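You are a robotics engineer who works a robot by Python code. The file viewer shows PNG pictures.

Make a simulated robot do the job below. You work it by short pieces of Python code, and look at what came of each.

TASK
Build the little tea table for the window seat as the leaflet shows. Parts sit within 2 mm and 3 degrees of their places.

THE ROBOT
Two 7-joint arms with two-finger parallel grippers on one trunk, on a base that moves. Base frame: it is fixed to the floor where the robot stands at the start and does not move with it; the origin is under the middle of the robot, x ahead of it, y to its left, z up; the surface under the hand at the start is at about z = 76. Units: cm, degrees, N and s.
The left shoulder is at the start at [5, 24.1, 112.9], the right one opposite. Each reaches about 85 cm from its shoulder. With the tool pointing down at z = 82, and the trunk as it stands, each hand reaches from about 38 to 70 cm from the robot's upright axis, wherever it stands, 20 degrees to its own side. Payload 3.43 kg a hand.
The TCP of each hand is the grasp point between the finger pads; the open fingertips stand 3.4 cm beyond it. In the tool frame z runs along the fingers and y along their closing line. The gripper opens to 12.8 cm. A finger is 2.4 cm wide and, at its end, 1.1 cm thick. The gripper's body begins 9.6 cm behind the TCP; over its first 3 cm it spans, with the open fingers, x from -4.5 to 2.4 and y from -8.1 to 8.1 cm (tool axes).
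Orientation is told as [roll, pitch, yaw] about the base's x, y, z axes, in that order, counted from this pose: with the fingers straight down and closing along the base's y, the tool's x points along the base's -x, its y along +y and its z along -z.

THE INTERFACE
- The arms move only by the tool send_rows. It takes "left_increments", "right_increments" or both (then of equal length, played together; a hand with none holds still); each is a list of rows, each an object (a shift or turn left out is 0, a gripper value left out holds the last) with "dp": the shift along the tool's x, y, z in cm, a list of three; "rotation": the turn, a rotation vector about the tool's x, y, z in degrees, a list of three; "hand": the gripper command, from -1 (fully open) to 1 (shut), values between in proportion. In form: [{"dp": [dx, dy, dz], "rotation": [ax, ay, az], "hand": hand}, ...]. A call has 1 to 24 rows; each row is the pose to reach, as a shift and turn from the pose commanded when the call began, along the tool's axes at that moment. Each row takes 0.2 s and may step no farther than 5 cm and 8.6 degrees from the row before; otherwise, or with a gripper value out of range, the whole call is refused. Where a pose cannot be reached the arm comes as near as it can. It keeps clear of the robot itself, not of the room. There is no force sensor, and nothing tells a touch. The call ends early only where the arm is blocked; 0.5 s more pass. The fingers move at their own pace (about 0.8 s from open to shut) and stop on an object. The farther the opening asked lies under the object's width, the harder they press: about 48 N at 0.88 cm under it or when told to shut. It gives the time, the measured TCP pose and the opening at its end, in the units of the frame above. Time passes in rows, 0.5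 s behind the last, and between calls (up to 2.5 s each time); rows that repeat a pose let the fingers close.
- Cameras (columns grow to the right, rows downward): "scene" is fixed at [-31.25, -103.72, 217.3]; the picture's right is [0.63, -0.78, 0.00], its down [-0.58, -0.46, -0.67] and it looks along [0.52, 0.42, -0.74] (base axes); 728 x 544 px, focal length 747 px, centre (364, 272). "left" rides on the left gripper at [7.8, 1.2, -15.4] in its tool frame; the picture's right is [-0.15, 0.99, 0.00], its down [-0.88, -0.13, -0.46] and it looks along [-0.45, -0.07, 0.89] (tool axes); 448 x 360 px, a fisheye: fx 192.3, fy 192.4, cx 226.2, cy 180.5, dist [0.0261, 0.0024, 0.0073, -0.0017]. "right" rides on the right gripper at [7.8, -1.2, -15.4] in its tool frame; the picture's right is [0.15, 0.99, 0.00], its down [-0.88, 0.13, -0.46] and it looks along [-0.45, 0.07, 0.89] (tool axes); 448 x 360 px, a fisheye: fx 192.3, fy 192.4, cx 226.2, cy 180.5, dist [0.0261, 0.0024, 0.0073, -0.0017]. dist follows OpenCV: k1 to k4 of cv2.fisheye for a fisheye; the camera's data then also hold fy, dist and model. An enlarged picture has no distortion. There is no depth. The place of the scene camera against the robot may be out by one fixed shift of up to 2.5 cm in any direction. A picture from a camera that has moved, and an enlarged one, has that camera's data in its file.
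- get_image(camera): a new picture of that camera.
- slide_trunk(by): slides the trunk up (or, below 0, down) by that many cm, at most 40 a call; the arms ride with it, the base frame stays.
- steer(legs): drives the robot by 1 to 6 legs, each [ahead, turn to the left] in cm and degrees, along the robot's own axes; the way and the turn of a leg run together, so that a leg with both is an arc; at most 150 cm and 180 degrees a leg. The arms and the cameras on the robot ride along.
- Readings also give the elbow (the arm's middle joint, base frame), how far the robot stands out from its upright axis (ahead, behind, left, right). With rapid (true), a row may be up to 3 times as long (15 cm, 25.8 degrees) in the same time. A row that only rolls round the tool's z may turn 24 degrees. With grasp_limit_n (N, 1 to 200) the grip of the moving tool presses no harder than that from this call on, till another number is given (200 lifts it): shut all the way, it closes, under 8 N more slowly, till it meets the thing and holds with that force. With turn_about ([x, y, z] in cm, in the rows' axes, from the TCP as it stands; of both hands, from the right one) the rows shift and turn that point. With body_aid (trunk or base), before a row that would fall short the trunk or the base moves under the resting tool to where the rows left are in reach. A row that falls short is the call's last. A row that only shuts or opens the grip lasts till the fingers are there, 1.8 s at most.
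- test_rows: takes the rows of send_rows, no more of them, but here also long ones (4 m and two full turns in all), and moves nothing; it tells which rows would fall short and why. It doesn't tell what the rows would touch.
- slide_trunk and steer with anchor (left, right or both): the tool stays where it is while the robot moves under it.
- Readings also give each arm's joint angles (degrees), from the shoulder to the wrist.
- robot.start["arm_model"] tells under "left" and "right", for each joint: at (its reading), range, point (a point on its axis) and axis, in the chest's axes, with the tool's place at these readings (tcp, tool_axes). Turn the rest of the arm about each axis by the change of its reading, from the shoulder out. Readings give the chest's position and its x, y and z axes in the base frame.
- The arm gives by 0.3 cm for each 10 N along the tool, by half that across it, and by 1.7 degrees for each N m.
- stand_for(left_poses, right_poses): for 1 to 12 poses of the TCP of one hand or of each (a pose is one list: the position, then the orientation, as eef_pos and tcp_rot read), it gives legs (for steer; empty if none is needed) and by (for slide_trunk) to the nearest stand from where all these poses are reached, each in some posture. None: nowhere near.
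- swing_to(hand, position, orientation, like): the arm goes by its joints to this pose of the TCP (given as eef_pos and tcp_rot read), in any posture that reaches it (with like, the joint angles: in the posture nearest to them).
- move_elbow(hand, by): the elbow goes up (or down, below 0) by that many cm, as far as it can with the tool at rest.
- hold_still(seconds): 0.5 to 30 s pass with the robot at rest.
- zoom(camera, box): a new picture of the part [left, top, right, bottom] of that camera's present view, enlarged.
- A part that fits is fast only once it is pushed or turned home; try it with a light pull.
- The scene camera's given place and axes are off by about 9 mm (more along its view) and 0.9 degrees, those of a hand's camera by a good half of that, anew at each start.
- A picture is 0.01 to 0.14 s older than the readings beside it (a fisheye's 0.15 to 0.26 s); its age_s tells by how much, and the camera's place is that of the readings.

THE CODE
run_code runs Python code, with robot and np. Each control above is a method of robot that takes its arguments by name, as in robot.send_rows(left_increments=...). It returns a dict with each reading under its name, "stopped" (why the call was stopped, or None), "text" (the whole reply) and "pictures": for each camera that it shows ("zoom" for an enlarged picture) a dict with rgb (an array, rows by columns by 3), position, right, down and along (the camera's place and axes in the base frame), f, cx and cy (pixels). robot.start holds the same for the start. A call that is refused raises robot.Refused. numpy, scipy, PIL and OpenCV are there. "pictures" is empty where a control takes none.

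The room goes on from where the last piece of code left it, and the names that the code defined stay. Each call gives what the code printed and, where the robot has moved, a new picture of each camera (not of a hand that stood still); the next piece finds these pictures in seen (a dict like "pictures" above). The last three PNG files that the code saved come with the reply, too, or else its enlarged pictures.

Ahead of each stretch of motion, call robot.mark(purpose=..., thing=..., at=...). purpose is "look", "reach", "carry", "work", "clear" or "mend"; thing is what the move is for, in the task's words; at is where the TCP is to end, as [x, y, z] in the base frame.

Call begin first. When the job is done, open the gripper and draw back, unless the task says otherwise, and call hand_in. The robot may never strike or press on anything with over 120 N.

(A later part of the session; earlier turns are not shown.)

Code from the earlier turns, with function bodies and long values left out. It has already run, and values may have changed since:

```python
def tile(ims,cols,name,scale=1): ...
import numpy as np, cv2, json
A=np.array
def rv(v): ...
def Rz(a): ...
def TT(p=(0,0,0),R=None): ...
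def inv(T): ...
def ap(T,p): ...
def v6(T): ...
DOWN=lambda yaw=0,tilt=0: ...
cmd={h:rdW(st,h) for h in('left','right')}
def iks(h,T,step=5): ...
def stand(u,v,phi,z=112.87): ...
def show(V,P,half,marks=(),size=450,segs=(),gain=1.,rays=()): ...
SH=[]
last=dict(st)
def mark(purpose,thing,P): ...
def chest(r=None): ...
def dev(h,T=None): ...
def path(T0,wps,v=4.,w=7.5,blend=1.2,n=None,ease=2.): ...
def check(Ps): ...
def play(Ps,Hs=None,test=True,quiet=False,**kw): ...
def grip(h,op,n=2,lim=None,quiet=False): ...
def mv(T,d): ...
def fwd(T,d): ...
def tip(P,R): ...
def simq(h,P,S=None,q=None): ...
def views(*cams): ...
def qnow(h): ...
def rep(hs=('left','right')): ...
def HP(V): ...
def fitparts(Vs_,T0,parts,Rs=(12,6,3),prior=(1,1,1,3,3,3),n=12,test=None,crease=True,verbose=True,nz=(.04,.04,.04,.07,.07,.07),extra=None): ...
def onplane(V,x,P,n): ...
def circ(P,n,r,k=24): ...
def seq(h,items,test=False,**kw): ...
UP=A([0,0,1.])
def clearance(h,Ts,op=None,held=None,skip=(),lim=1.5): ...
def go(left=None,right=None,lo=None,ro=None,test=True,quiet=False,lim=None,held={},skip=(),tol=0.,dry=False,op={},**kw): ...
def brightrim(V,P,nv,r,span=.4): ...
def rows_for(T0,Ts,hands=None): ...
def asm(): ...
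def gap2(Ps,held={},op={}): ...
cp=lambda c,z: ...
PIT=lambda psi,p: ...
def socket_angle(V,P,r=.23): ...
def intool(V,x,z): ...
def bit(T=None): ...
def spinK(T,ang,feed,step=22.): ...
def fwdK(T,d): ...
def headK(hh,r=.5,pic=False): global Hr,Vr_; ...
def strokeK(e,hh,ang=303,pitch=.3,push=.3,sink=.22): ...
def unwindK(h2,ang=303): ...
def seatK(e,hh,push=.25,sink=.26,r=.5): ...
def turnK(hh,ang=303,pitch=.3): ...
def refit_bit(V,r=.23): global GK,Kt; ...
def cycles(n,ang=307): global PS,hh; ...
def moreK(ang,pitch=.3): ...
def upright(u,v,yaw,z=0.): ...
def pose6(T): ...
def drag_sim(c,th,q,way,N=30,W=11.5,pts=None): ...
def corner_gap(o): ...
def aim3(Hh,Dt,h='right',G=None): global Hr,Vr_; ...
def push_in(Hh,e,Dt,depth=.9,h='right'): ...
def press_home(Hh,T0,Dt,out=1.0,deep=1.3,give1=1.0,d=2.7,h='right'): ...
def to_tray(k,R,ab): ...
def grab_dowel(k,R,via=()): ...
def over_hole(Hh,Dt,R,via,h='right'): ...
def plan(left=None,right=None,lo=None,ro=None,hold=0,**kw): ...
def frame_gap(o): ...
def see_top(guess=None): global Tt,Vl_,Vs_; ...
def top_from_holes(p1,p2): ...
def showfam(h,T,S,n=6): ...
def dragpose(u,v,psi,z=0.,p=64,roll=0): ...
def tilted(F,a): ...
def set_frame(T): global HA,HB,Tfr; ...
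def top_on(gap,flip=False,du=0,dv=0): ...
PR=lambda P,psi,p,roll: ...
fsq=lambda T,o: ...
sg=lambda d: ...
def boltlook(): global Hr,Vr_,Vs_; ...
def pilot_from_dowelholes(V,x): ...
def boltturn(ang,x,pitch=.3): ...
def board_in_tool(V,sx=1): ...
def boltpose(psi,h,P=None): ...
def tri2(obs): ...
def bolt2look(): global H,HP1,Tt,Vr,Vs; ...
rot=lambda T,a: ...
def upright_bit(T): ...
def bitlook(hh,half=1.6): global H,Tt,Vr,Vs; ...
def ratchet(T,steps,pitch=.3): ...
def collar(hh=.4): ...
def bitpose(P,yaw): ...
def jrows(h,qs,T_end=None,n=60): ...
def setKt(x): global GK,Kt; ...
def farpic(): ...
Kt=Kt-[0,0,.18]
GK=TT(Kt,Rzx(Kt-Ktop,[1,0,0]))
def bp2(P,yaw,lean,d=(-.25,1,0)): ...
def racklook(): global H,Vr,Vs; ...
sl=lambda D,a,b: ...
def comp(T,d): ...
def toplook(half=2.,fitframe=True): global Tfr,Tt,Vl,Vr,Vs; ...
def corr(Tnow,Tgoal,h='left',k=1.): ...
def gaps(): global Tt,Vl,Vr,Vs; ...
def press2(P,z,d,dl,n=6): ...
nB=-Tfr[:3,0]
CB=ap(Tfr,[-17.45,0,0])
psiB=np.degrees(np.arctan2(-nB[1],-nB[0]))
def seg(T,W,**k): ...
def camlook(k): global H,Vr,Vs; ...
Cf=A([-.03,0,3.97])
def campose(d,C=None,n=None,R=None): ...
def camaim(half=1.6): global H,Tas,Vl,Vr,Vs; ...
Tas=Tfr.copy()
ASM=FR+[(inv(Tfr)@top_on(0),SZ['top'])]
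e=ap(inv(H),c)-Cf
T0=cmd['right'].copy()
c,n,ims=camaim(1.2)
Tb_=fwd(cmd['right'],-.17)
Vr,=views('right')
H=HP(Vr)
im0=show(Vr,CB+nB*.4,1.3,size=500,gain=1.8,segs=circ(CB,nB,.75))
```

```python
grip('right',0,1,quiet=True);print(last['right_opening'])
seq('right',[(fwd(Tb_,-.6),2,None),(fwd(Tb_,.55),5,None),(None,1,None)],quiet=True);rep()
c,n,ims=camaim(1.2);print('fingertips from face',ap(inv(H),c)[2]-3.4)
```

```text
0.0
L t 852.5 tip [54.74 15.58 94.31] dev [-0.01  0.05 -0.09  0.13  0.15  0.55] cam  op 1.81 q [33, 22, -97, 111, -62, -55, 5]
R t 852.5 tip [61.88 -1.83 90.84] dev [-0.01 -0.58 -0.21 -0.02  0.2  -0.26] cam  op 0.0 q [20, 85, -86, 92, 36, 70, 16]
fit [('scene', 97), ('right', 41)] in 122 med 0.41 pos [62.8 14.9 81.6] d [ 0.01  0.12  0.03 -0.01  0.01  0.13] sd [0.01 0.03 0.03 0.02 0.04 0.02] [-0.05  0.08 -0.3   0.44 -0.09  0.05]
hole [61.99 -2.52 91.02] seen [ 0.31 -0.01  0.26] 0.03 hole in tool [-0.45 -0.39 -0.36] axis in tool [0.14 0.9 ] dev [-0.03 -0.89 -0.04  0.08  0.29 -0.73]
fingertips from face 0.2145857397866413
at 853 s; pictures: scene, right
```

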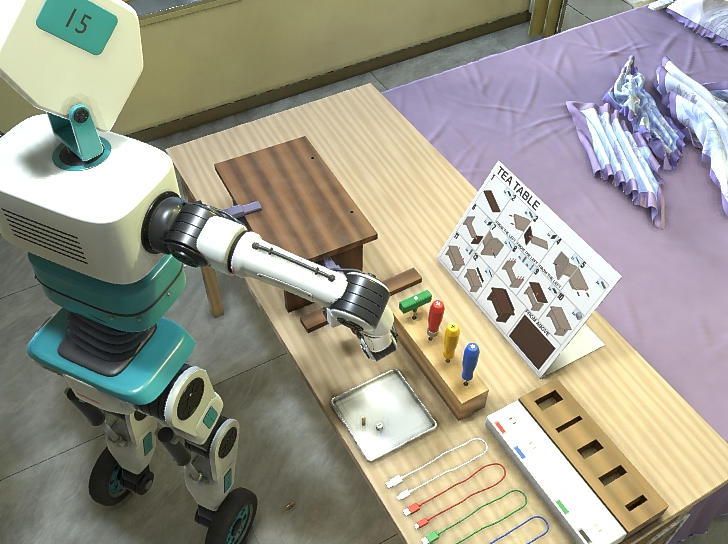

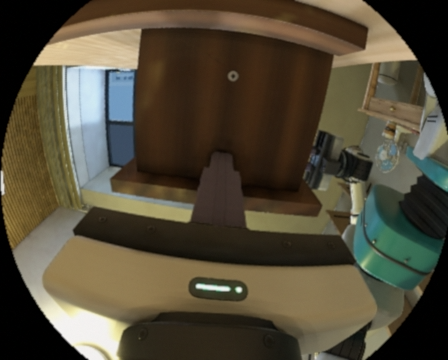

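```python
YD=A([74.0,-36.15,95.5])   # top of the yellow driver, as the hand camera will see it
Tyg=tip(YD-[0,0,7.0],DOWN(-90))
W1=[(fwd(Tb_,-3.5),2.),tip((61.5,-15,93),PIT(psiB,28)@Rz(150)),tip((64,-24,98),PIT(psiB,60)@Rz(95)),tip((70,-33,100),DOWN(-130)),(mv(Tyg,[0,0,8.5]),2.)]
P1=path(cmd['right'],W1);print(len(P1),clearance('right',P1[2:],5))
def drvpose(d,roll,C=None,n=None,psi=None):
    C=CB if C is None else C;n=nB if n is None else n;psi=psiB if psi is None else psi
    return TT(C+n*d,PIT(psi,0)@Rz(roll))@inv(GK)
for roll in(90,180):
    W2=[Tyg,mv(Tyg,[0,0,9]),TT((69,-30,108),PIT(psiB,75)@Rz(roll*.25)),TT((63,-26,101),PIT(psiB,40)@Rz(roll*.65)),drvpose(4,roll),drvpose(1,roll)]
    P2=path(P1[-1],W2);print(roll,len(P2),check({'right':P1+P2}),clearance('right',P2[10:],2.7,held=[Kt,[0,0,8]]));print(np.round(simq('right',P1+P2)[::6,:7]).astype(int),simq('right',P1+P2)[-1].round())
```

```text
32 {'finger/drivers': (1.12, 29, 30), 'finger/top': (1.22, 0, 30)}
90 25 ['every row is in reach'] {'cam/drivers': (1.02, 11, 15), 'held/B': (1.0, 14, 15)}
[[   0   85  -64   92   34   69   17]
 [ -33  113  -53   98   47   76  -12]
 [ -25  134  -65  103   42   69  -38]
 [ -13  143  -65  103   19   55  -54]
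 [ -10  144  -55   98  -13   49  -64]
 [   7  123  -49   86  -48   60  -86]
 [   5  121  -49   85  -48   58  -88]
 [  23  132  -60   95  -25   66  -68]
 [  26  122  -86   94    9   69  -74]
 [  29   87 -112   69   38  100  -74]] [  39.   87. -121.   73.   39.   96.  -75.    6.  -55.   -3.   19.]
180 34 ['every row is in reach'] {'cam/drivers': (1.09, 16, 24), 'held/B': (1.0, 23, 24)}
[[  0  85 -64  92  34  69  17]
 [-33 113 -53  98  47  76 -12]
 [-25 134 -65 103  42  69 -38]
 [-13 143 -65 103  19  55 -54]
 [-10 144 -55  98 -13  49 -64]
 [  7 123 -49  86 -48  60 -86]
 [  5 122 -49  85 -48  58 -87]
 [ 20 131 -53  94 -36  67 -51]
 [ 20 129 -65  93 -14  69 -30]
 [ 20 124 -83  95  12  69 -17]
 [ -7 100 -74  77  32  92   1]] [-19.  87. -58.  74.  36.  94.  18.   5. -55.  -4.  21.]
at 853 s; pictures: scene
```

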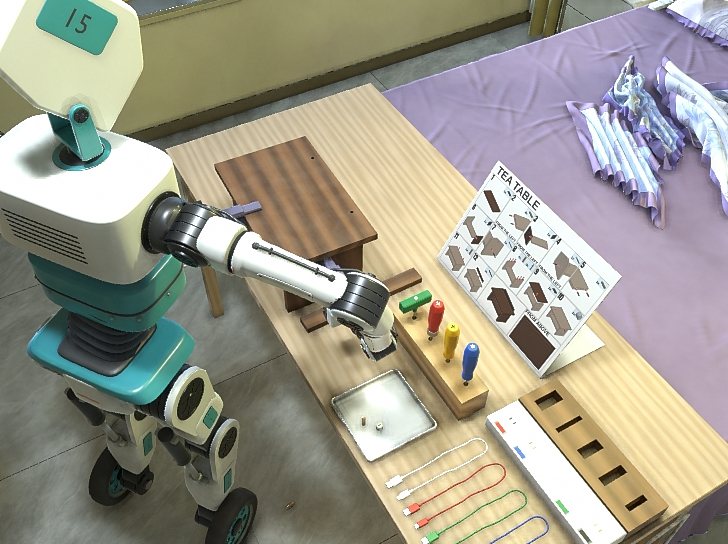

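```python
Tyg=tip(YD-[0,0,7.0],DOWN(90))
mark('clear','cam',fwd(Tb_,-3))
go(right=[(fwd(Tb_,-3.),1.5)],ro=[(.3,5.)],quiet=True,op={'right':2.},hold=1)
Vr,=views('right');H=HP(Vr)
c=brightrim(Vr,CB,nB,.73,.4);print(c-CB)
tile([show(Vr,CB,1.2,size=600,gain=1.8),show(Vr,CB+[0,0,2.4],9,size=600,gain=2.2)],2,'b.png')
W1=[fwd(Tb_,-5.),tip((62,-15,94),PIT(psiB,28)@Rz(180)),tip((66,-25,99.5),PIT(89,60)@Rz(180)),mv(Tyg,[-1,1.5,12]),(mv(Tyg,[0,0,8.5]),1.5)]
P1=path(cmd['right'],W1);print(len(P1),clearance('right',P1,5))
W2=[Tyg,mv(Tyg,[0,0,9]),TT((69,-31,108),PIT(psiB,75)@Rz(165)),TT((63,-26,101),PIT(psiB,40)@Rz(125)),drvpose(4,90),drvpose(1,90)]
P2=path(P1[-1],W2);print(len(P2),check({'right':P1+P2}),clearance('right',P2[10:],2.7,held=[Kt,[0,0,8]]));print(np.round(simq('right',P1+P2)[::6,:7]).astype(int))
```

```text
[-0.03  0.   -0.08]
17 {'finger/drivers': (1.12, 16, 17)}
24 ['every row is in reach'] {'held/B': (1.0, 13, 14)}
[[  27   87  -97   88   37   78   15]
 [  22  124  -79  103    7   57   48]
 [   5  131  -51   90  -35   58   86]
 [  -7  124  -48   85  -37   50   86]
 [  22  132  -57   94  -33   65   73]
 [  60  127  -89   99  -26   67   27]
 [ 110  126 -137   82  -18   81  -20]]
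at 854 s; pictures: scene, right, b.png
```

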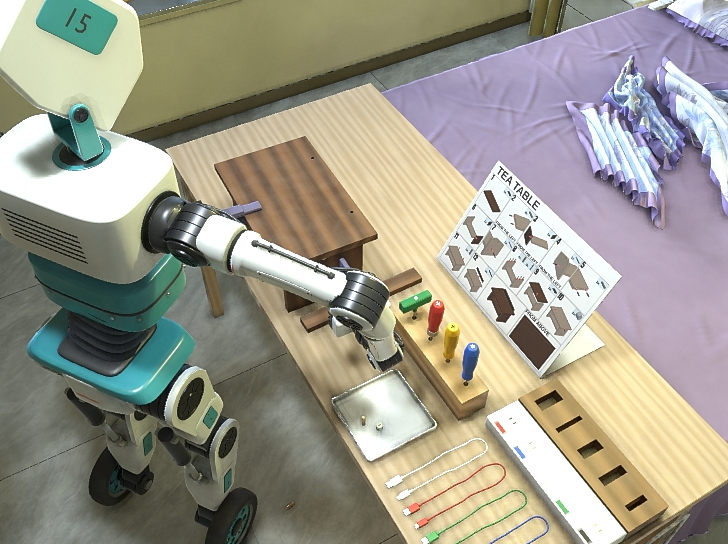

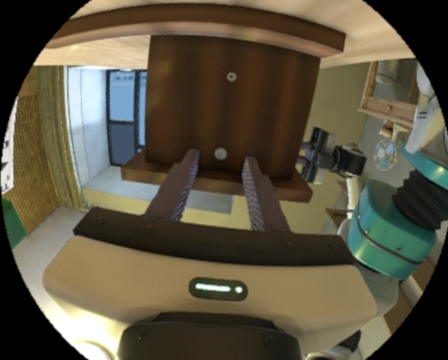

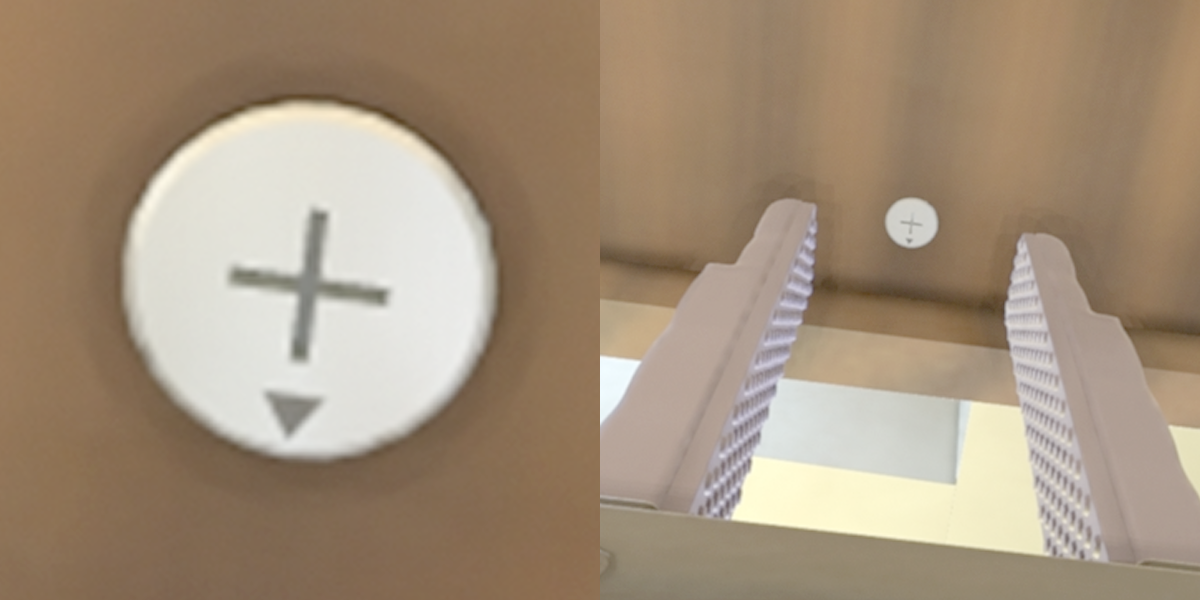

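```python
mark('reach','cross screwdriver',Tyg)
go(right=W1,hold=2)
Vs,Vr=views('scene','right');H=HP(Vr)
tile([show(Vr,YD-[0,0,2],3.5,size=600,segs=circ(YD,UP,.8),gain=1.),show(Vs,YD,3.5,size=600,segs=circ(YD,UP,.8))],2,'b.png')
```

```text
near right {'finger/drivers': (1.12, 15, 18)}
R t 857.7 tip [ 74.   -36.15  97.  ] dev [ 0.03 -0.13 -0.31  0.    0.4  -0.1 ] cam  op 5.03 q [-19, 136, -52, 84, -12, 50, 69]
at 858 s; pictures: scene, right, b.png
```

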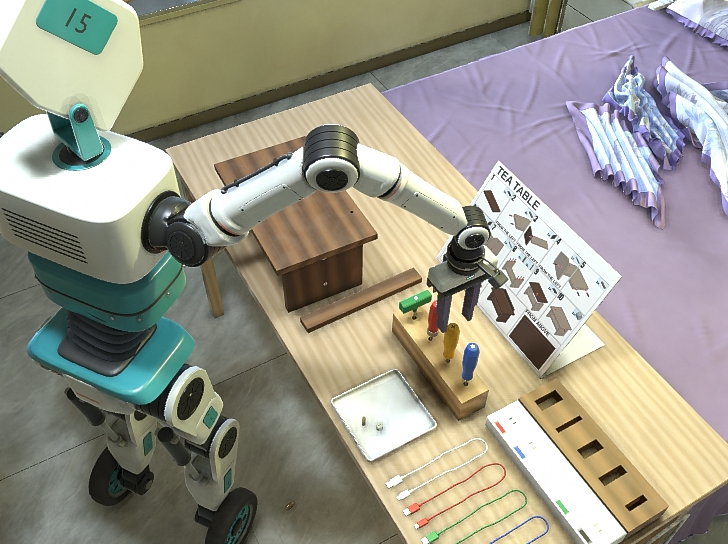

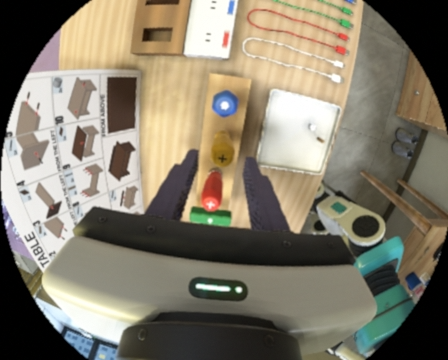

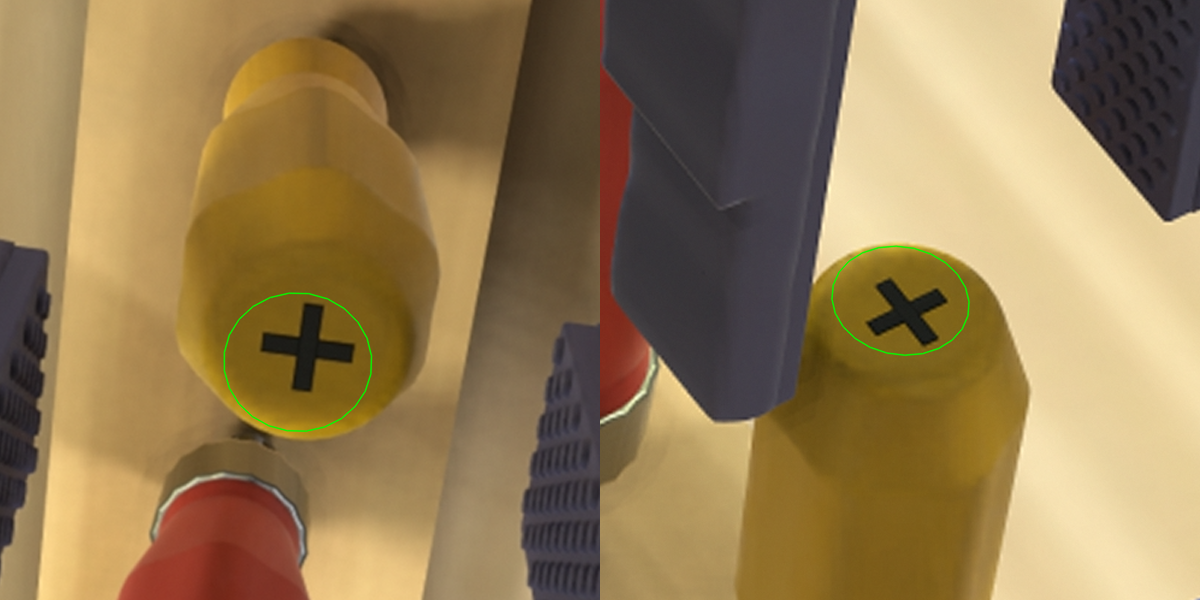

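```python
Pc=tri2([(Vr,SH[0](308,347)),(Vs,SH[1](307,312))]);q=ap(inv(H),Pc);print(Pc,tri2.e,q)
Tyg=cmd['right']@TT((q[0],q[1],q[2]+3.55))
seq('right',[(Tyg,5,None),(None,1,None),(None,1,0)],quiet=True);grip('right',0,1);assert 2.5<last['right_opening']<2.9
Kt=A([0,0,15.58]);Ktop=A([0,0,-3.55]);GK=TT(Kt)
W2=[(mv(Tyg,[0,0,9]),2.2),TT((69,-31,108),PIT(psiB,75)@Rz(165)),TT((63,-26,101),PIT(psiB,40)@Rz(125)),drvpose(4.5,90),(drvpose(1.6,90),1.2)]
mark('carry','cross screwdriver',drvpose(-.2,90))
go(right=W2,held={'right':[Kt,[0,0,8]]},skip=(('held','drivers'),('finger','drivers'),('held','rack')),hold=4)
def drvlook(half=1.3):
    global Vs,Vr,H,Tas
    Vs,Vr=views('scene','right')
    Tas=fitparts([Vs,Vr],Tas,ASM,Rs=(8,4,3),prior=(.2,.2,.01,.05,.05,.4),n=16,nz=(.1,.1,.1,.2,.2,.2),verbose=False);H=HP(Vr);B=bit(H)
    s=np.sign(ap(inv(Tas),H[:3,3])[0]);n=s*Tas[:3,0];C=ap(Tas,[s*17.45,0,9.4])
    print('t',last['time_s'],'cam',C,'in bit frame',ap(inv(B),C),'dev',dev('right'),'op',last['right_opening'],'q',qnow('right').round())
    sg=circ(ap(B,[0,0,-.9]),B[:3,2],.3)+circ(C,n,.73)
    return C,n,[show(Vr,C,half,size=500,segs=sg,gain=1.3),show(Vs,C+n*2.5,3.5,size=500,segs=sg+[(ap(B,[0,0,-9]),B[:3,3])],gain=1.4)]
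Tas[2,3]=81.45
C,n,ims=drvlook();tile(ims+[show(Vr,ap(H,Ktop),2,size=500,marks=[ap(H,Ktop)])],3,'b.png')
```

```text
[ 73.92 -36.39  95.6 ] [np.float64(0.005538890607137893), np.float64(0.005538890607134162)] [0.13 0.12 4.53]
R t 860.1 tip [ 73.88 -36.28  88.92] dev [-0.23 -0.09 -0.22  0.1  -0.3  -0.2 ] cam  op 2.67 q [-26, 127, -48, 84, -14, 40, 70]
R t 867.1 tip [ 61.28 -16.32  90.83] dev [ 0.16 -0.16 -0.08 -0.09  0.2  -0.16] cam  op 2.66 q [60, 85, -146, 72, 43, 99, -76]
t 867.1 cam [62.07 -2.37 90.87] in bit frame [-0.05 -0.19  2.08] dev [ 0.16 -0.16 -0.08 -0.09  0.2  -0.16] op 2.66 q [  60.   85. -146.   72.   43.   99.  -76.]
at 867 s; pictures: scene, right, b.png
```

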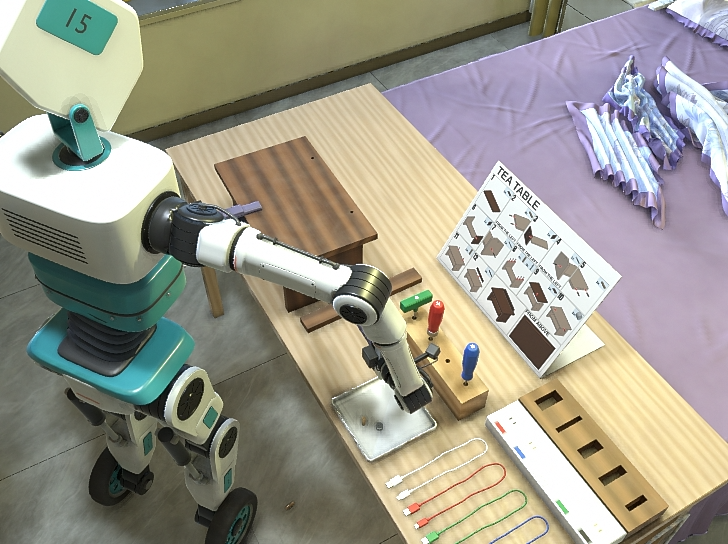

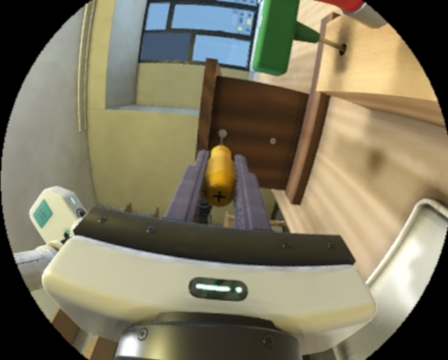

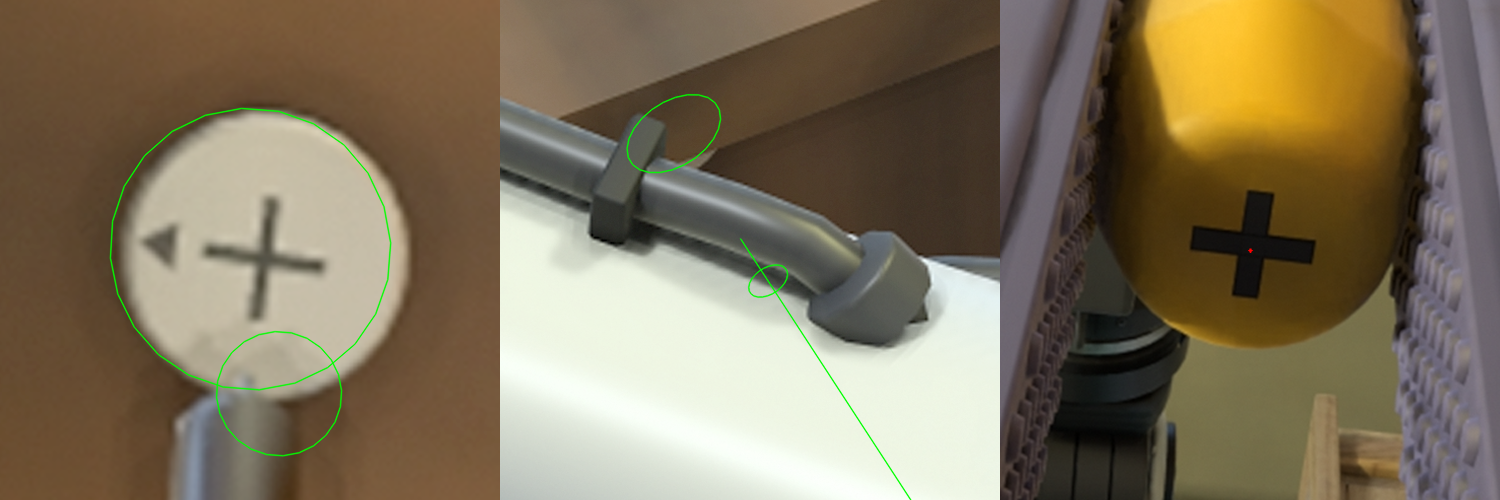

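```python
Ktop=intool(Vr,SH[2](253,244),-3.55);setKt(SH[0](234,452));print(Ktop,'tip seen',intool(Vr,SH[0](243,381),15.58))
B=bit(H);Cc=onplane(Vr,SH[0](264,258),C+.08*n,n);e=Cc-B[:3,3];print(e,B[:3,2],-n)
def aligned_bit(T,d,Rh):
    """turns the command so that the measured bit axis (Rh) runs along d"""
    B=bit(T);w=np.cross(Rh[:3,2],d);return TT(B[:3,3],rv(np.degrees(w))@B[:3,:3])@inv(GK)
T0=mv(aligned_bit(cmd['right'],-n,B),e+.5*n)
seq('right',[(T0,4,None),(None,2,None)],quiet=True)
C,n,ims=drvlook(1.1);tile(ims[:1],1,'b.png')
```

```text
Kt [-0.33 -0.18 15.58]
[ 0.06  0.02 -3.55] tip seen [-0.2  -0.16 15.58]
[ 0.37  1.98 -0.08] [0.03 1.   0.01] [ 0.05  1.   -0.  ]
t 868.4 cam [62.07 -2.38 90.87] in bit frame [0.09 0.   0.71] dev [-0.07 -0.2  -0.02 -0.    0.01 -0.02] op 2.66 q [  62.   87. -145.   76.   41.   95.  -76.]
at 868 s; pictures: scene, right, b.png
```

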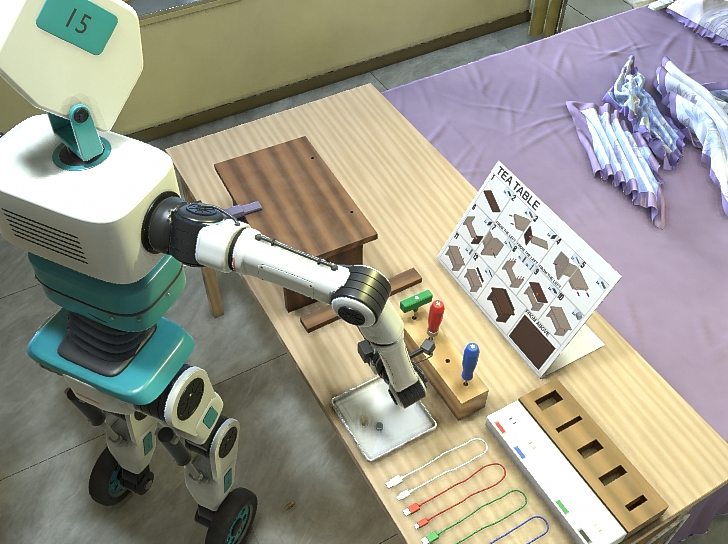

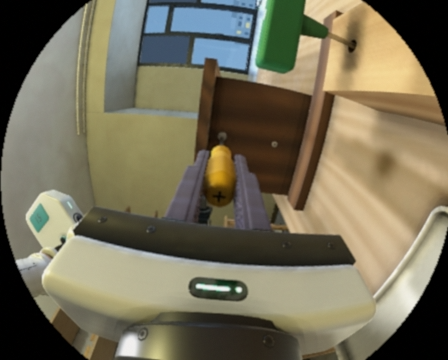

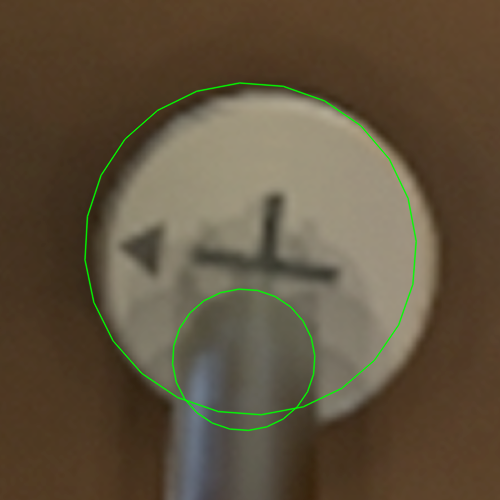

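```python
B=bit(H);Cc=onplane(Vr,SH[0](267,265),C+.1*n,n);e=ap(inv(B),Cc);print(e)
T0=mv(cmd['right'],B[:3,:3]@[e[0],e[1],0]);mark('work','cam',fwdK(T0,e[2]+.25))
seq('right',[(fwdK(T0,e[2]-.25),2,None),(fwdK(T0,e[2]+.25+.35),3,None),(None,1,None)],quiet=True)
C,n,ims=drvlook(1.1);tile(ims[:1],1,'b.png');rep(['left'])
```

```text
[0.06 0.08 0.61]
t 869.7 cam [62.07 -2.37 90.88] in bit frame [ 0.02 -0.04 -0.03] dev [-0.01 -0.71 -0.14  0.2   0.09 -0.42] op 2.66 q [  62.   86. -144.   77.   42.   93.  -76.]
L t 869.7 tip [54.74 15.58 94.31] dev [-0.    0.03 -0.09  0.13  0.15  0.35] cam  op 1.81 q [33, 22, -97, 111, -62, -55, 5]
at 870 s; pictures: scene, right, b.png
```

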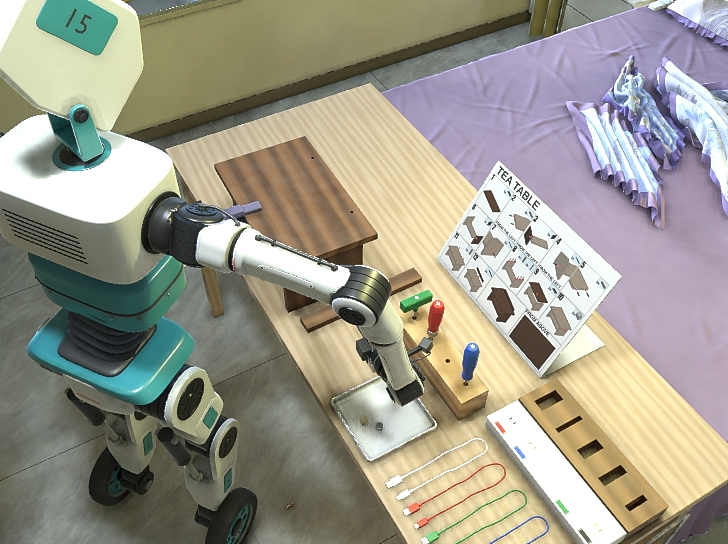

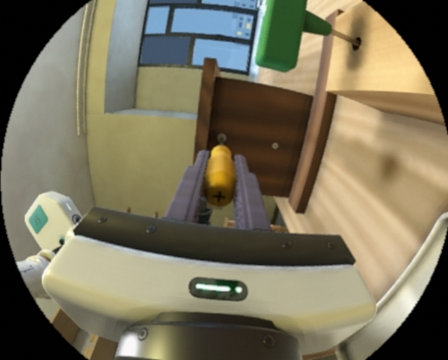

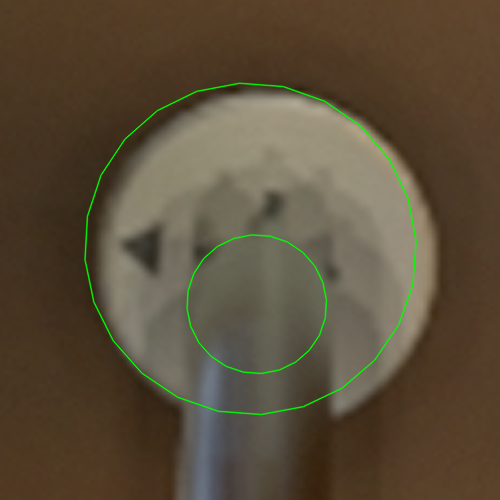

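```python
P=spinK(cmd['right'],90,0,8);print(check({'right':P+spinK(P[-1],120,0,8)}),clearance('right',P+spinK(P[-1],120,0,8)))
play({'right':P+[P[-1]]},quiet=True)
C,n,ims=drvlook(1.1);tile(ims[:1],1,'b.png');rep(['left'])
```

```text
['every row is in reach'] {'cam/drivers': (1.14, 2, 29)}
t 872.7 cam [62.07 -2.38 90.89] in bit frame [-0.16  0.14 -0.01] dev [ 0.06 -0.71 -0.15  0.35  0.29 -0.39] op 2.66 q [  60.   88. -140.   76.   38.   93.   16.]
L t 872.7 tip [54.74 15.58 94.31] dev [-0.    0.04 -0.09  0.13  0.15  0.35] cam  op 1.81 q [34, 22, -97, 112, -62, -56, 4]
at 873 s; pictures: scene, right, b.png
```

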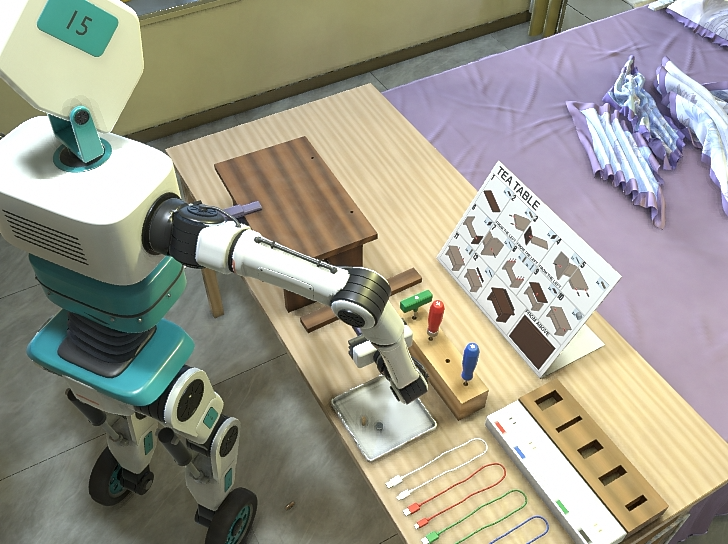

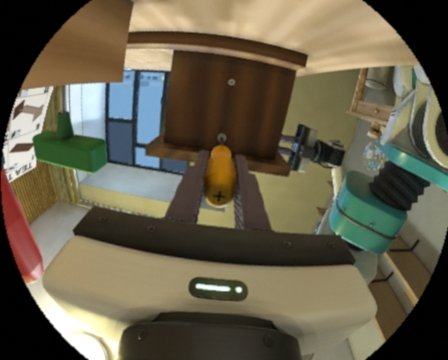

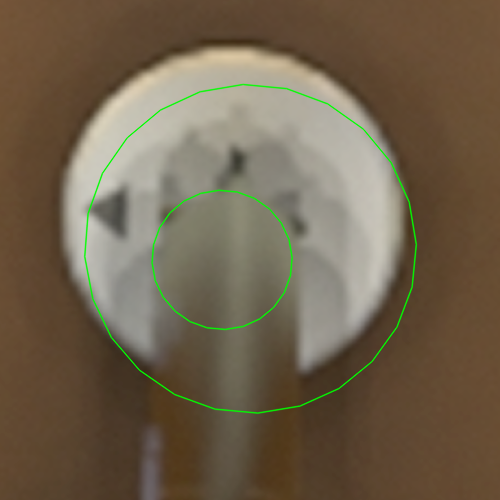

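```python
ims=[];tot=90
for a in(55,20,15,15):
    P=spinK(cmd['right'],a,0,8);play({'right':P+[P[-1]]},quiet=True);tot+=a;print(tot,end=' ')
    C,n,im=drvlook(1.1);ims.append(im[0])
    if dev('right')[4]<-.45 or dev('right')[1]<-.88:break
tile(ims,4,'b.png');rep(['left'])
```

```text
145 t 875.1 cam [62.06 -2.38 90.9 ] in bit frame [ 0.01  0.09 -0.17] dev [-0.11 -0.69 -0.1  -0.1   0.21 -0.35] op 2.66 q [  57.   88. -137.   76.   38.   93.   71.]
165 t 876.3 cam [62.07 -2.39 90.9 ] in bit frame [ 0.02  0.06 -0.24] dev [-0.06 -0.69 -0.08 -0.19 -0.18 -0.19] op 2.66 q [  57.   87. -137.   76.   38.   94.   91.]
180 t 877.2 cam [62.11 -2.31 90.9 ] in bit frame [ 0.05  0.17 -0.07] dev [-0.05 -0.62 -0.19 -0.11 -0.38 -0.56] op 2.65 q [  56.   87. -137.   75.   39.   95.  105.]
195 t 880.1 cam [62.24 -2.11 90.9 ] in bit frame [0.04 0.16 0.03] dev [ 0.1  -0.61 -0.22  0.09  0.41 -0.47] op 2.65 q [  55.   86. -137.   75.   40.   95.  120.]
L t 880.1 tip [54.74 15.58 94.31] dev [ 0.05  0.33 -0.2   0.35  0.33  0.65] cam  op 1.81 q [34, 22, -96, 112, -61, -56, 3]
at 880 s; pictures: scene, right, b.png
```

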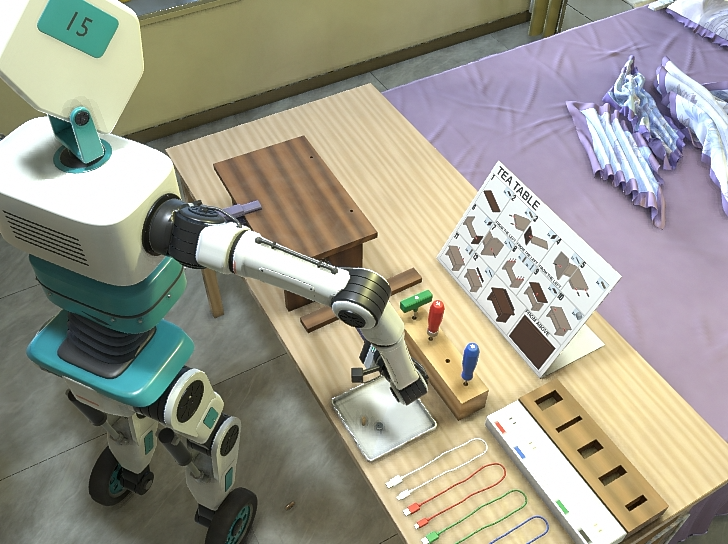

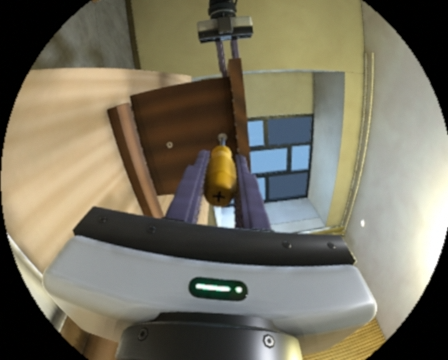

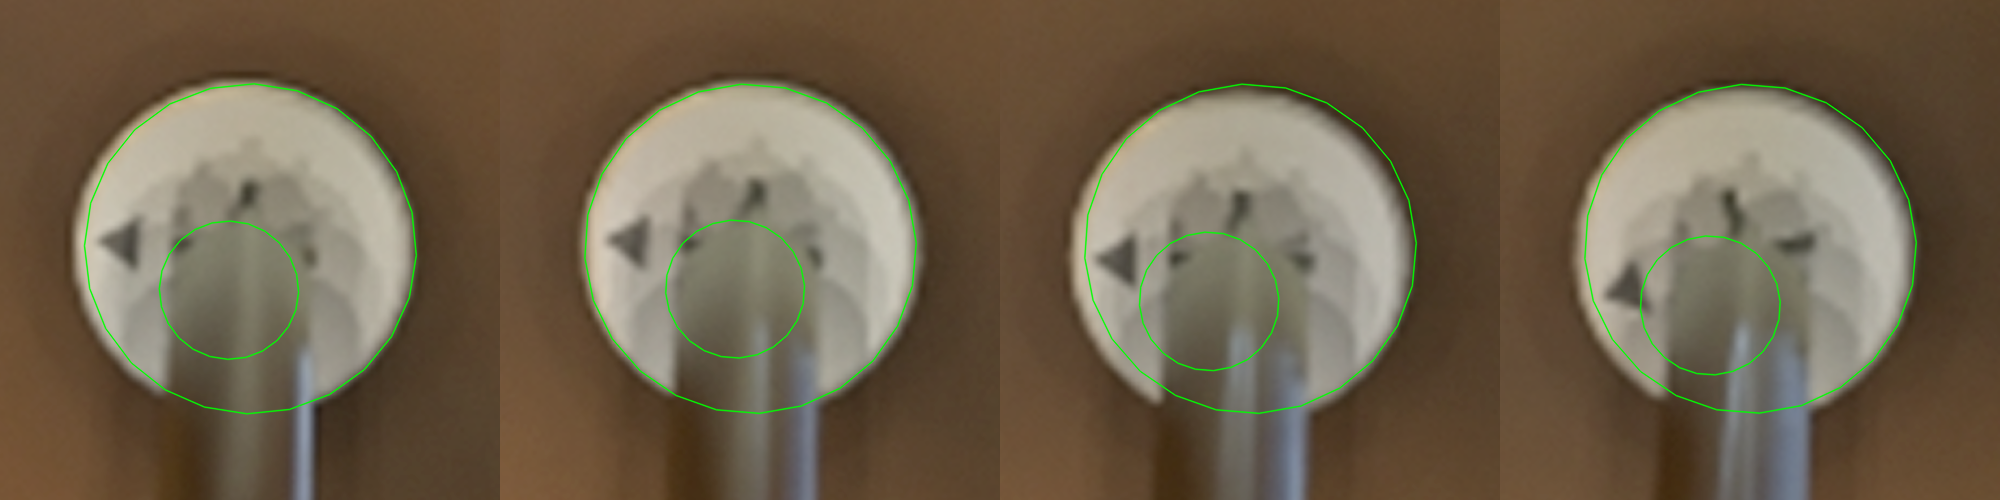

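```python
Vs,Vl=views('scene','left')
Tas=fitparts([Vs,Vl],Tas,ASM,Rs=(8,4,3),prior=(.3,.3,.01,.05,.05,.6),n=16);yA=np.degrees(np.arctan2(Tas[1,0],Tas[0,0]));print(yA)
def tabpose(u,v,al,lift=0): return TT((u,v,81.43+lift),Rz(yA+al))
def edgegrip(side,roll,deep=10.,x=0.):
    """hand in the table's frame, pinching the top's long edge; side +1: the edge at +y"""
    return tip((x,side*(12.5-deep),12.7),PIT(-90*side,0)@Rz(roll))
print(v6(inv(edgegrip(1,-90,4.5))@inv(Tas)@cmd['left']))
S=chest()
for roll in(90,-90):
    G=edgegrip(1,roll)
    for al,c in((0,(63,15)),(30,(65,15)),(60,(66,15)),(90,(67,15)),(110,(67,16)),(120,(67,17))):
        T=tabpose(*c,al,1)@G;Q=iks('right',inv(S)@T);Q=Q[Q[:,8]<-20];print(roll,al,ap(T,[0,0,-23.6]).round(0),Q[np.argsort(-Q[:,10])[:1]].round().astype(int).tolist(),len(Q))
for al,c in((110,(67,16)),(120,(67,17)),(150,(65,16)),(180,(64,15))):
    T=tabpose(*c,al,0)@edgegrip(-1,-90);Q=iks('left',inv(S)@T);Q=Q[Q[:,8]>20];print('L',al,ap(T,[0,0,-23.6]).round(0),Q[np.argsort(-Q[:,10])[:1]].round().astype(int).tolist(),len(Q))
```

```text
fit [('scene', 91), ('left', 78)] in 162 med 0.39 pos [62.89 15.32 81.5 ] d [ 0.   -0.   -0.    0.   -0.03 -0.02] sd [0.01 0.01 0.01 0.02 0.03 0.02] [ 0.    0.06  0.05 -0.02 -0.02 -0.15]
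87.85235051378304
[ 0.13  0.08 -0.14 -0.51 -3.1  -0.13]
90 0 [34. 16. 95.] [[-3, 3, -52, 107, -90, -89, -12, 5, -24, -31, 26]] 20
90 30 [39.  1. 95.] [[-34, -3, -15, 126, -89, -18, -12, -11, -22, -27, 18]] 38
90 60 [ 50. -10.  95.] [[64, 71, -126, 123, -77, -62, 46, 15, -53, -6, 21]] 53
90 90 [ 66. -14.  95.] [[-12, 36, 8, 98, -53, 54, -1, 2, -43, -25, 46]] 53
90 110 [ 76. -12.  95.] [[40, 63, -69, 73, 0, 67, -32, 16, -51, -12, 48]] 41
90 120 [81. -9. 95.] [[55, 54, -86, 57, 1, 81, -31, 21, -48, -11, 34]] 42
-90 0 [34. 16. 95.] [[-3, 3, -52, 107, 90, 89, -12, 5, -24, -31, 26]] 20
-90 30 [39.  1. 95.] [[-34, -3, -15, 126, 91, 18, -12, -11, -22, -27, 18]] 38
-90 60 [ 50. -10.  95.] [[-28, 4, 14, 123, 90, -33, 12, -8, -27, -28, 21]] 53
-90 90 [ 66. -14.  95.] [[-10, 29, 14, 98, 118, -61, 4, 2, -39, -27, 46]] 53
-90 110 [ 76. -12.  95.] [[66, 63, -109, 73, 21, 69, 135, 19, -51, -7, 37]] 41
-90 120 [81. -9. 95.] [[71, 52, -116, 57, 20, 83, 139, 24, -48, -8, 31]] 42
L 110 [58. 44. 94.] [] 0
L 120 [53. 43. 94.] [[61, 6, -90, 41, -4, 61, -27, 32, 25, -15, 29]] 44
L 150 [40. 32. 94.] [[49, 24, -89, 92, -110, -15, 72, 27, 35, -19, 47]] 55
L 180 [35. 16. 94.] [[34, 12, -90, 100, -57, -52, 1, 22, 28, -25, 35]] 40
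at 880 s; pictures: none, as the robot has not moved
```

```python
rl=np.degrees(np.arctan2(*((PIT(psiB,0).T@bit()[:3,0])[[1,0]])))%360;print(rl)
YH=A([74.05,-36.2,83.]);Thy=bitpose(YH+[0,0,1.2],90)
Wr=[(fwdK(cmd['right'],-3.5),1.8),TT((63,-26,100),PIT(psiB,35)@Rz(180+(rl-180)*.62)),TT((69,-31,107),PIT(psiB,72)@Rz(180+(rl-180)*.2)),mv(Thy,[-.3,.3,4.5]),(Thy,1.2)]
Pr=path(cmd['right'],Wr);print(len(Pr),check({'right':Pr}),clearance('right',Pr,2.7,held=[Kt,[0,0,8]]))
Pin=[mv(Thy,[0,0,-7.5]),mv(Thy,[0,0,1.5])]
for roll in(90,-90):
    G=edgegrip(1,roll);Tg=tabpose(*Tas[:2,3],0)@G
    if roll==90: Wa=[tip((62,-22,101),PIT(50,70)@Rz(130)),tip((50,-2,100),PIT(15,30)@Rz(100)),fwd(Tg,-13),Tg]
    else: Wa=[tip((62,-22,101),PIT(50,70)@Rz(180)),tip((50,-2,100),PIT(15,30)@Rz(-110)),fwd(Tg,-13),Tg]
    Pa=path(Pin[-1],Wa);Pt_=[tabpose(63+4*a/120,15.3+1.7*a/120,a,1)@G for a in np.linspace(0,120,17)]
    allp=Pr[::6]+Pin+Pa[::2]+Pt_
    print(roll,len(Pa),ap(inv(S),ap(fwd(Tg,-13),[0,0,-23.6])),check({'right':allp}));print(np.round(simq('right',Pr+Pin+Pa+Pt_)[len(Pr)::5,:7]).astype(int))
```

```text
284.9907190327332
27 ['every row is in reach'] {'finger/drivers': (0.35, 26, 27), 'held/rack': (1.2, 26, 27), 'held/drivers': (-1.45, 26, 27), 'held/B': (-0.67, 0, 27)}
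90 22 [ 12.68   7.29 -27.71] ['right hand would fall short: row 9, 10, 11, 12, 13, 14, 15, 16, 17, 18, 19, 20, 21 (row 9: joint 4 at its end (1 is at the shoulder); short by 15.6 cm and 34.0 degrees; another posture of the arm reaches the last pose; with body_aid the robot looks for a place from which the rows are in reach)']
code304:12: RuntimeWarning: invalid value encountered in cast
  print(roll,len(Pa),ap(inv(S),ap(fwd(Tg,-13),[0,0,-23.6])),check({'right':allp}));print(np.round(simq('right',Pr+Pin+Pa+Pt_)[len(Pr)::5,:7]).astype(int))
[[                  35                  106                  -63                   84                  -73                   66                  103]
 [                  46                  131                  -64                  115                  -63                   59                  104]
 [-9223372036854775808 -9223372036854775808 -9223372036854775808 -9223372036854775808 -9223372036854775808 -9223372036854775808 -9223372036854775808]
 [-9223372036854775808 -9223372036854775808 -9223372036854775808 -9223372036854775808 -9223372036854775808 -9223372036854775808 -9223372036854775808]
 [                   1                    3                  -69                  103                   89                  106                  169]
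 [                   4                   15                  -62                  113                  100                   94                  170]
 [                 -34                   13                  -10                  128                  117                    8                  158]
 [                 -19                   48                   -4                  108                  149                  -30                  162]
 [                  35                   48                  -43                   57                  153                  -84                  163]]
-90 31 [ 12.68   7.29 -27.71] ['right hand would fall short: row 8, 9, 10, 11, 12, 13, 14, 15, 16, 17, 18, 19 (row 8: joint 2, 4, 7 at its end (1 is at the shoulder); short by 1.7 cm and 7.0 degrees; another posture of the arm reaches the last pose; with body_aid the robot looks for a place from which the rows are in reach)']
code304:12: RuntimeWarning: invalid value encountered in cast
  print(roll,len(Pa),ap(inv(S),ap(fwd(Tg,-13),[0,0,-23.6])),check({'right':allp}));print(np.round(simq('right',Pr+Pin+Pa+Pt_)[len(Pr)::5,:7]).astype(int))
[[                  35                  106                  -63                   84                  -73                   66                  103]
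 [                  39                  128                  -61                  108                  -59                   62                  125]
 [                  61                  144                  -74                  139                  -65                   47                  168]
 [-9223372036854775808 -9223372036854775808 -9223372036854775808 -9223372036854775808 -9223372036854775808 -9223372036854775808 -9223372036854775808]
 [-9223372036854775808 -9223372036854775808 -9223372036854775808 -9223372036854775808 -9223372036854775808 -9223372036854775808 -9223372036854775808]
 [                 -19                   15                  -71                  136                   87                   98                  -34]
 [                  -3                    3                  -59                  104                   88                   96                  -10]
 [                   0                   22                  -59                  118                  101                   85                   -9]
 [                  -3                   62                  -53                  127                  105                   48                   24]
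 [                  29                   74                  -70                  100                   30                   41                  117]]
at 880 s; pictures: scene
```

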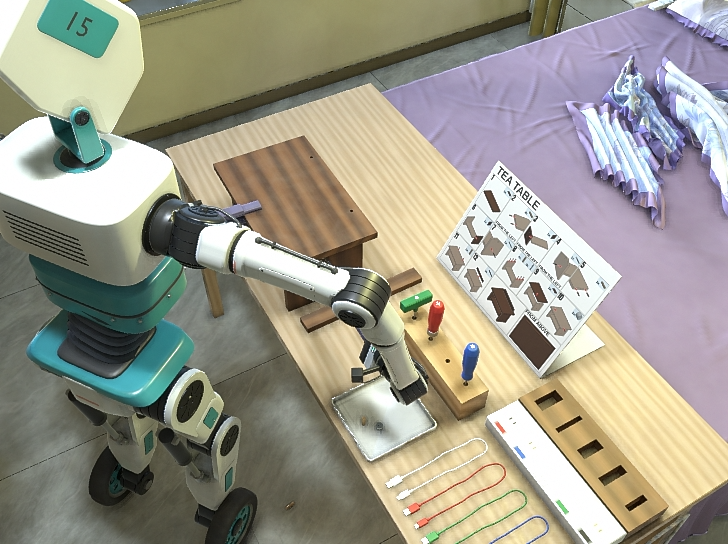

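```python
def tq(h,P,step=1):
    k=np.unique(np.linspace(0,len(P)-1,min(24,len(P))).round().astype(int))
    return robot.test_rows(**{h+'_increments':rows_for(cmd[h],[P[i] for i in k])})['text']
def pq(h,P,step=4):
    Q=simq(h,P);print(np.nan_to_num(np.round(Q[::-step][::-1,:7])).astype(int).tolist())
GL=inv(Tas)@fwd(cmd['left'],5.6)
c0=Tas[:2,3];c1=A([66.,20]);c2=A([65.,24])
PL=[fwd(cmd['left'],5.6)]+[tabpose(*(c0+(c1-c0)*a/65),-a,1)@GL for a in np.linspace(0,65,12)]
PL+=[fwd(PL[-1],-6),fwd(PL[-1],-12)]
print(tq('left',PL));pq('left',PL,2)
for roll in(90,-90):
    G=edgegrip(-1,roll,9.5);Tg=tabpose(*c1,-65)@G;r0=180 if roll==90 else -180
    Wa=[tip((74,-24,102),PIT(100,60)@Rz(r0*.85)),tip((73,-8,98),PIT(110,22)@Rz(r0*.6)),fwd(Tg,-11),Tg]
    Pa=path(Pin[-1],Wa);Pt_=[tabpose(*(c1+(c2-c1)*a/118),-65-a,1)@G for a in np.linspace(0,118,17)]
    Te=Pt_[-1];Pe=path(Te,[fwd(Te,-5),tip(ap(Te,[0,0,3.4-11.5])+[0,-2,0],Rz(12)@Te[:3,:3])])
    print(roll,len(Pa),tq('right',Pr[::8]+Pin+Pa[::4]+Pt_[::2]+Pe[::2]),clearance('right',Pa+Pt_,4,skip=('top','A','B','shelf')));pq('right',Pr+Pin+Pa+Pt_+Pe,4)
```

```text
left hand would fall short: row 14, 15 (row 14: the arm is stretched; short by 5.0 cm and 0.0 degrees; the last pose is in reach with the trunk moved by -5.0 cm; with body_aid the robot looks for a place from which the rows are in reach)
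[[38, 15, -94, 103, -57, -52, 6], [41, 19, -93, 105, -56, -44, 8], [46, 25, -91, 102, -68, -25, 26], [62, 26, -105, 93, -103, -25, 76], [77, 19, -124, 79, -120, -42, 108], [79, 10, -131, 58, -132, -60, 129], [0, 0, 0, 0, 0, 0, 0], [0, 0, 0, 0, 0, 0, 0]]
90 24 right hand would fall short: row 19, 20, 21, 22, 23, 24 (row 19: the arm would meet the other arm; short by 1.0 cm and 7.0 degrees; the last pose is in reach with the trunk moved by -15.0 cm; with body_aid the robot looks for a place from which the rows are in reach) {'wrist/tkey': (1.45, 19, 41)}
[[49, 88, -130, 71, 38, 98, 121], [59, 110, -113, 83, 7, 80, 125], [52, 123, -91, 93, -12, 71, 124], [48, 123, -72, 92, -34, 75, 124], [43, 121, -57, 90, -55, 80, 116], [34, 114, -50, 85, -70, 80, 102], [34, 112, -54, 85, -71, 75, 102], [34, 113, -52, 84, -65, 76, 95], [51, 107, -58, 80, -56, 85, 71], [51, 103, -64, 77, -38, 82, 42], [58, 92, -78, 70, -22, 83, 11], [45, 74, -70, 60, -10, 86, -16], [43, 56, -68, 61, -6, 77, -29], [39, 61, -67, 79, 0, 58, -33], [-7, 56, -26, 111, 14, 16, -60], [-26, -2, -7, 123, 37, -10, -131], [-11, -1, -39, 109, -90, -56, -14], [0, 0, 0, 0, 0, 0, 0], [0, 0, 0, 0, 0, 0, 0]]
-90 21 right hand would fall short: row 18, 19, 20, 21, 22, 23, 24 (row 18: the arm would meet the robot's body; short by 0.8 cm and 5.0 degrees; the last pose is in reach with the trunk moved by -15.0 cm; with body_aid the robot looks for a place from which the rows are in reach) {}
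[[56, 93, -132, 73, 31, 94, 121], [55, 114, -106, 87, 3, 76, 124], [51, 123, -86, 92, -18, 72, 125], [47, 123, -67, 92, -40, 76, 123], [40, 118, -54, 88, -59, 81, 111], [34, 113, -51, 85, -70, 78, 102], [35, 106, -63, 84, -73, 66, 103], [41, 108, -51, 80, -63, 85, 107], [29, 104, -44, 73, -39, 86, 116], [15, 86, -25, 64, -34, 93, 137], [23, 65, -27, 58, -32, 93, 156], [35, 54, -53, 61, -16, 78, 156], [33, 60, -59, 79, -6, 58, 151], [-7, 56, -26, 111, 14, 16, 120], [-26, -2, -7, 123, 37, -10, 49], [-11, -1, -39, 109, 90, 56, -14], [0, 0, 0, 0, 0, 0, 0], [0, 0, 0, 0, 0, 0, 0]]
at 880 s; pictures: scene
```

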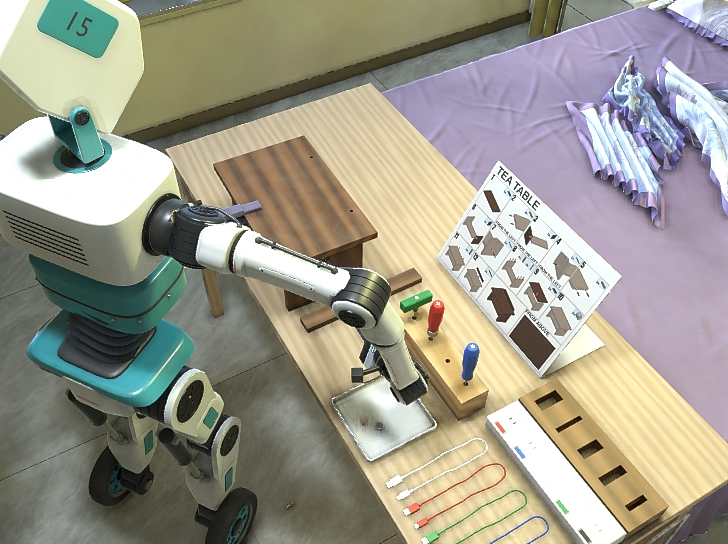

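```python
def evalstand(hd,z,th1,c1,c2,tot=183,show_=False):
    S=stand(14.28,3.82,hd,z);out=[]
    PL=[cmd['left'],fwd(cmd['left'],5.6)]+[tabpose(*(c0+(c1-c0)*a/th1),-a,1)@GL for a in np.linspace(0,th1,14)];PL+=[fwd(PL[-1],-d) for d in(4,8,11.5)]
    Q=iks('left',inv(S)@PL[0]);Q=Q[Q[:,8]>24]
    if not len(Q):return None
    q=Q[np.argmin(np.linalg.norm(Q[:,:7]-qnow('left'),axis=1))];QL=simq('left',PL,S,q[:7]);out.append(np.nan_to_num(QL[:,10],nan=-9).min())
    for roll in(90,-90):
        G=edgegrip(-1,roll,9.5);Tg=tabpose(*c1,-th1)@G
        PR_=[fwd(Tg,-d) for d in(11,7,3)]+[tabpose(*(c1+(c2-c1)*a/(tot-th1)),-th1-a,1)@G for a in np.linspace(0,tot-th1,22)];PR_+=[fwd(PR_[-1],-d) for d in(4,8,10.5)]
        Q=iks('right',inv(S)@PR_[0]);Q=Q[(Q[:,5]>0)&(Q[:,1]<90)]
        if not len(Q):out+=[-9,0];continue
        q=Q[Q[:,10].argmax()];QR=simq('right',PR_,S,q[:7]);out+=[np.nan_to_num(QR[:,10],nan=-9).min(),np.nanmax(np.abs(np.diff(QR[:,:7],axis=0)))]
        if show_:print(roll,np.nan_to_num(QR[::3].round()).astype(int).tolist())
    if show_:print(np.nan_to_num(QL[::2].round()).astype(int).tolist())
    w=ap(inv(S),ap(PR_[-1],[0,0,-23.6]));return np.round(out+[w[0],w[1]]).astype(int).tolist()
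for hd in(20,10,0):
  for z in(122,112,105):
    for th1,c1,c2 in((80,(67,18),(70,18)),(90,(68,18),(70,14))):
        print(hd,z,th1,evalstand(hd,z,th1,A(c1,float),A(c2,float),190))
```

```text
20 122 80 [-9, -9, 45, -9, 278, 23, 16]
20 122 90 [-9, -9, 31, -9, 186, 22, 12]
20 112 80 [-9, -9, 22, -9, 23, 23, 16]
20 112 90 [-9, -9, 30, -9, 30, 22, 12]
20 105 80 [-9, -9, 50, -9, 228, 23, 16]
20 105 90 [-9, -9, 22, -9, 137, 22, 12]
10 122 80 [-9, -9, 32, -9, 297, 20, 20]
10 122 90 [-9, -9, 33, -9, 293, 19, 16]
10 112 80 [4, -9, 28, -9, 36, 20, 20]
10 112 90 [-9, -9, 17, -9, 26, 19, 16]
10 105 80 None
10 105 90 None
0 122 80 [11, -9, 82, -9, 186, 16, 23]
0 122 90 [-9, -9, 60, -9, 189, 16, 19]
0 112 80 None
0 112 90 None
0 105 80 None
0 105 90 None
at 880 s; pictures: none, as the robot has not moved
```

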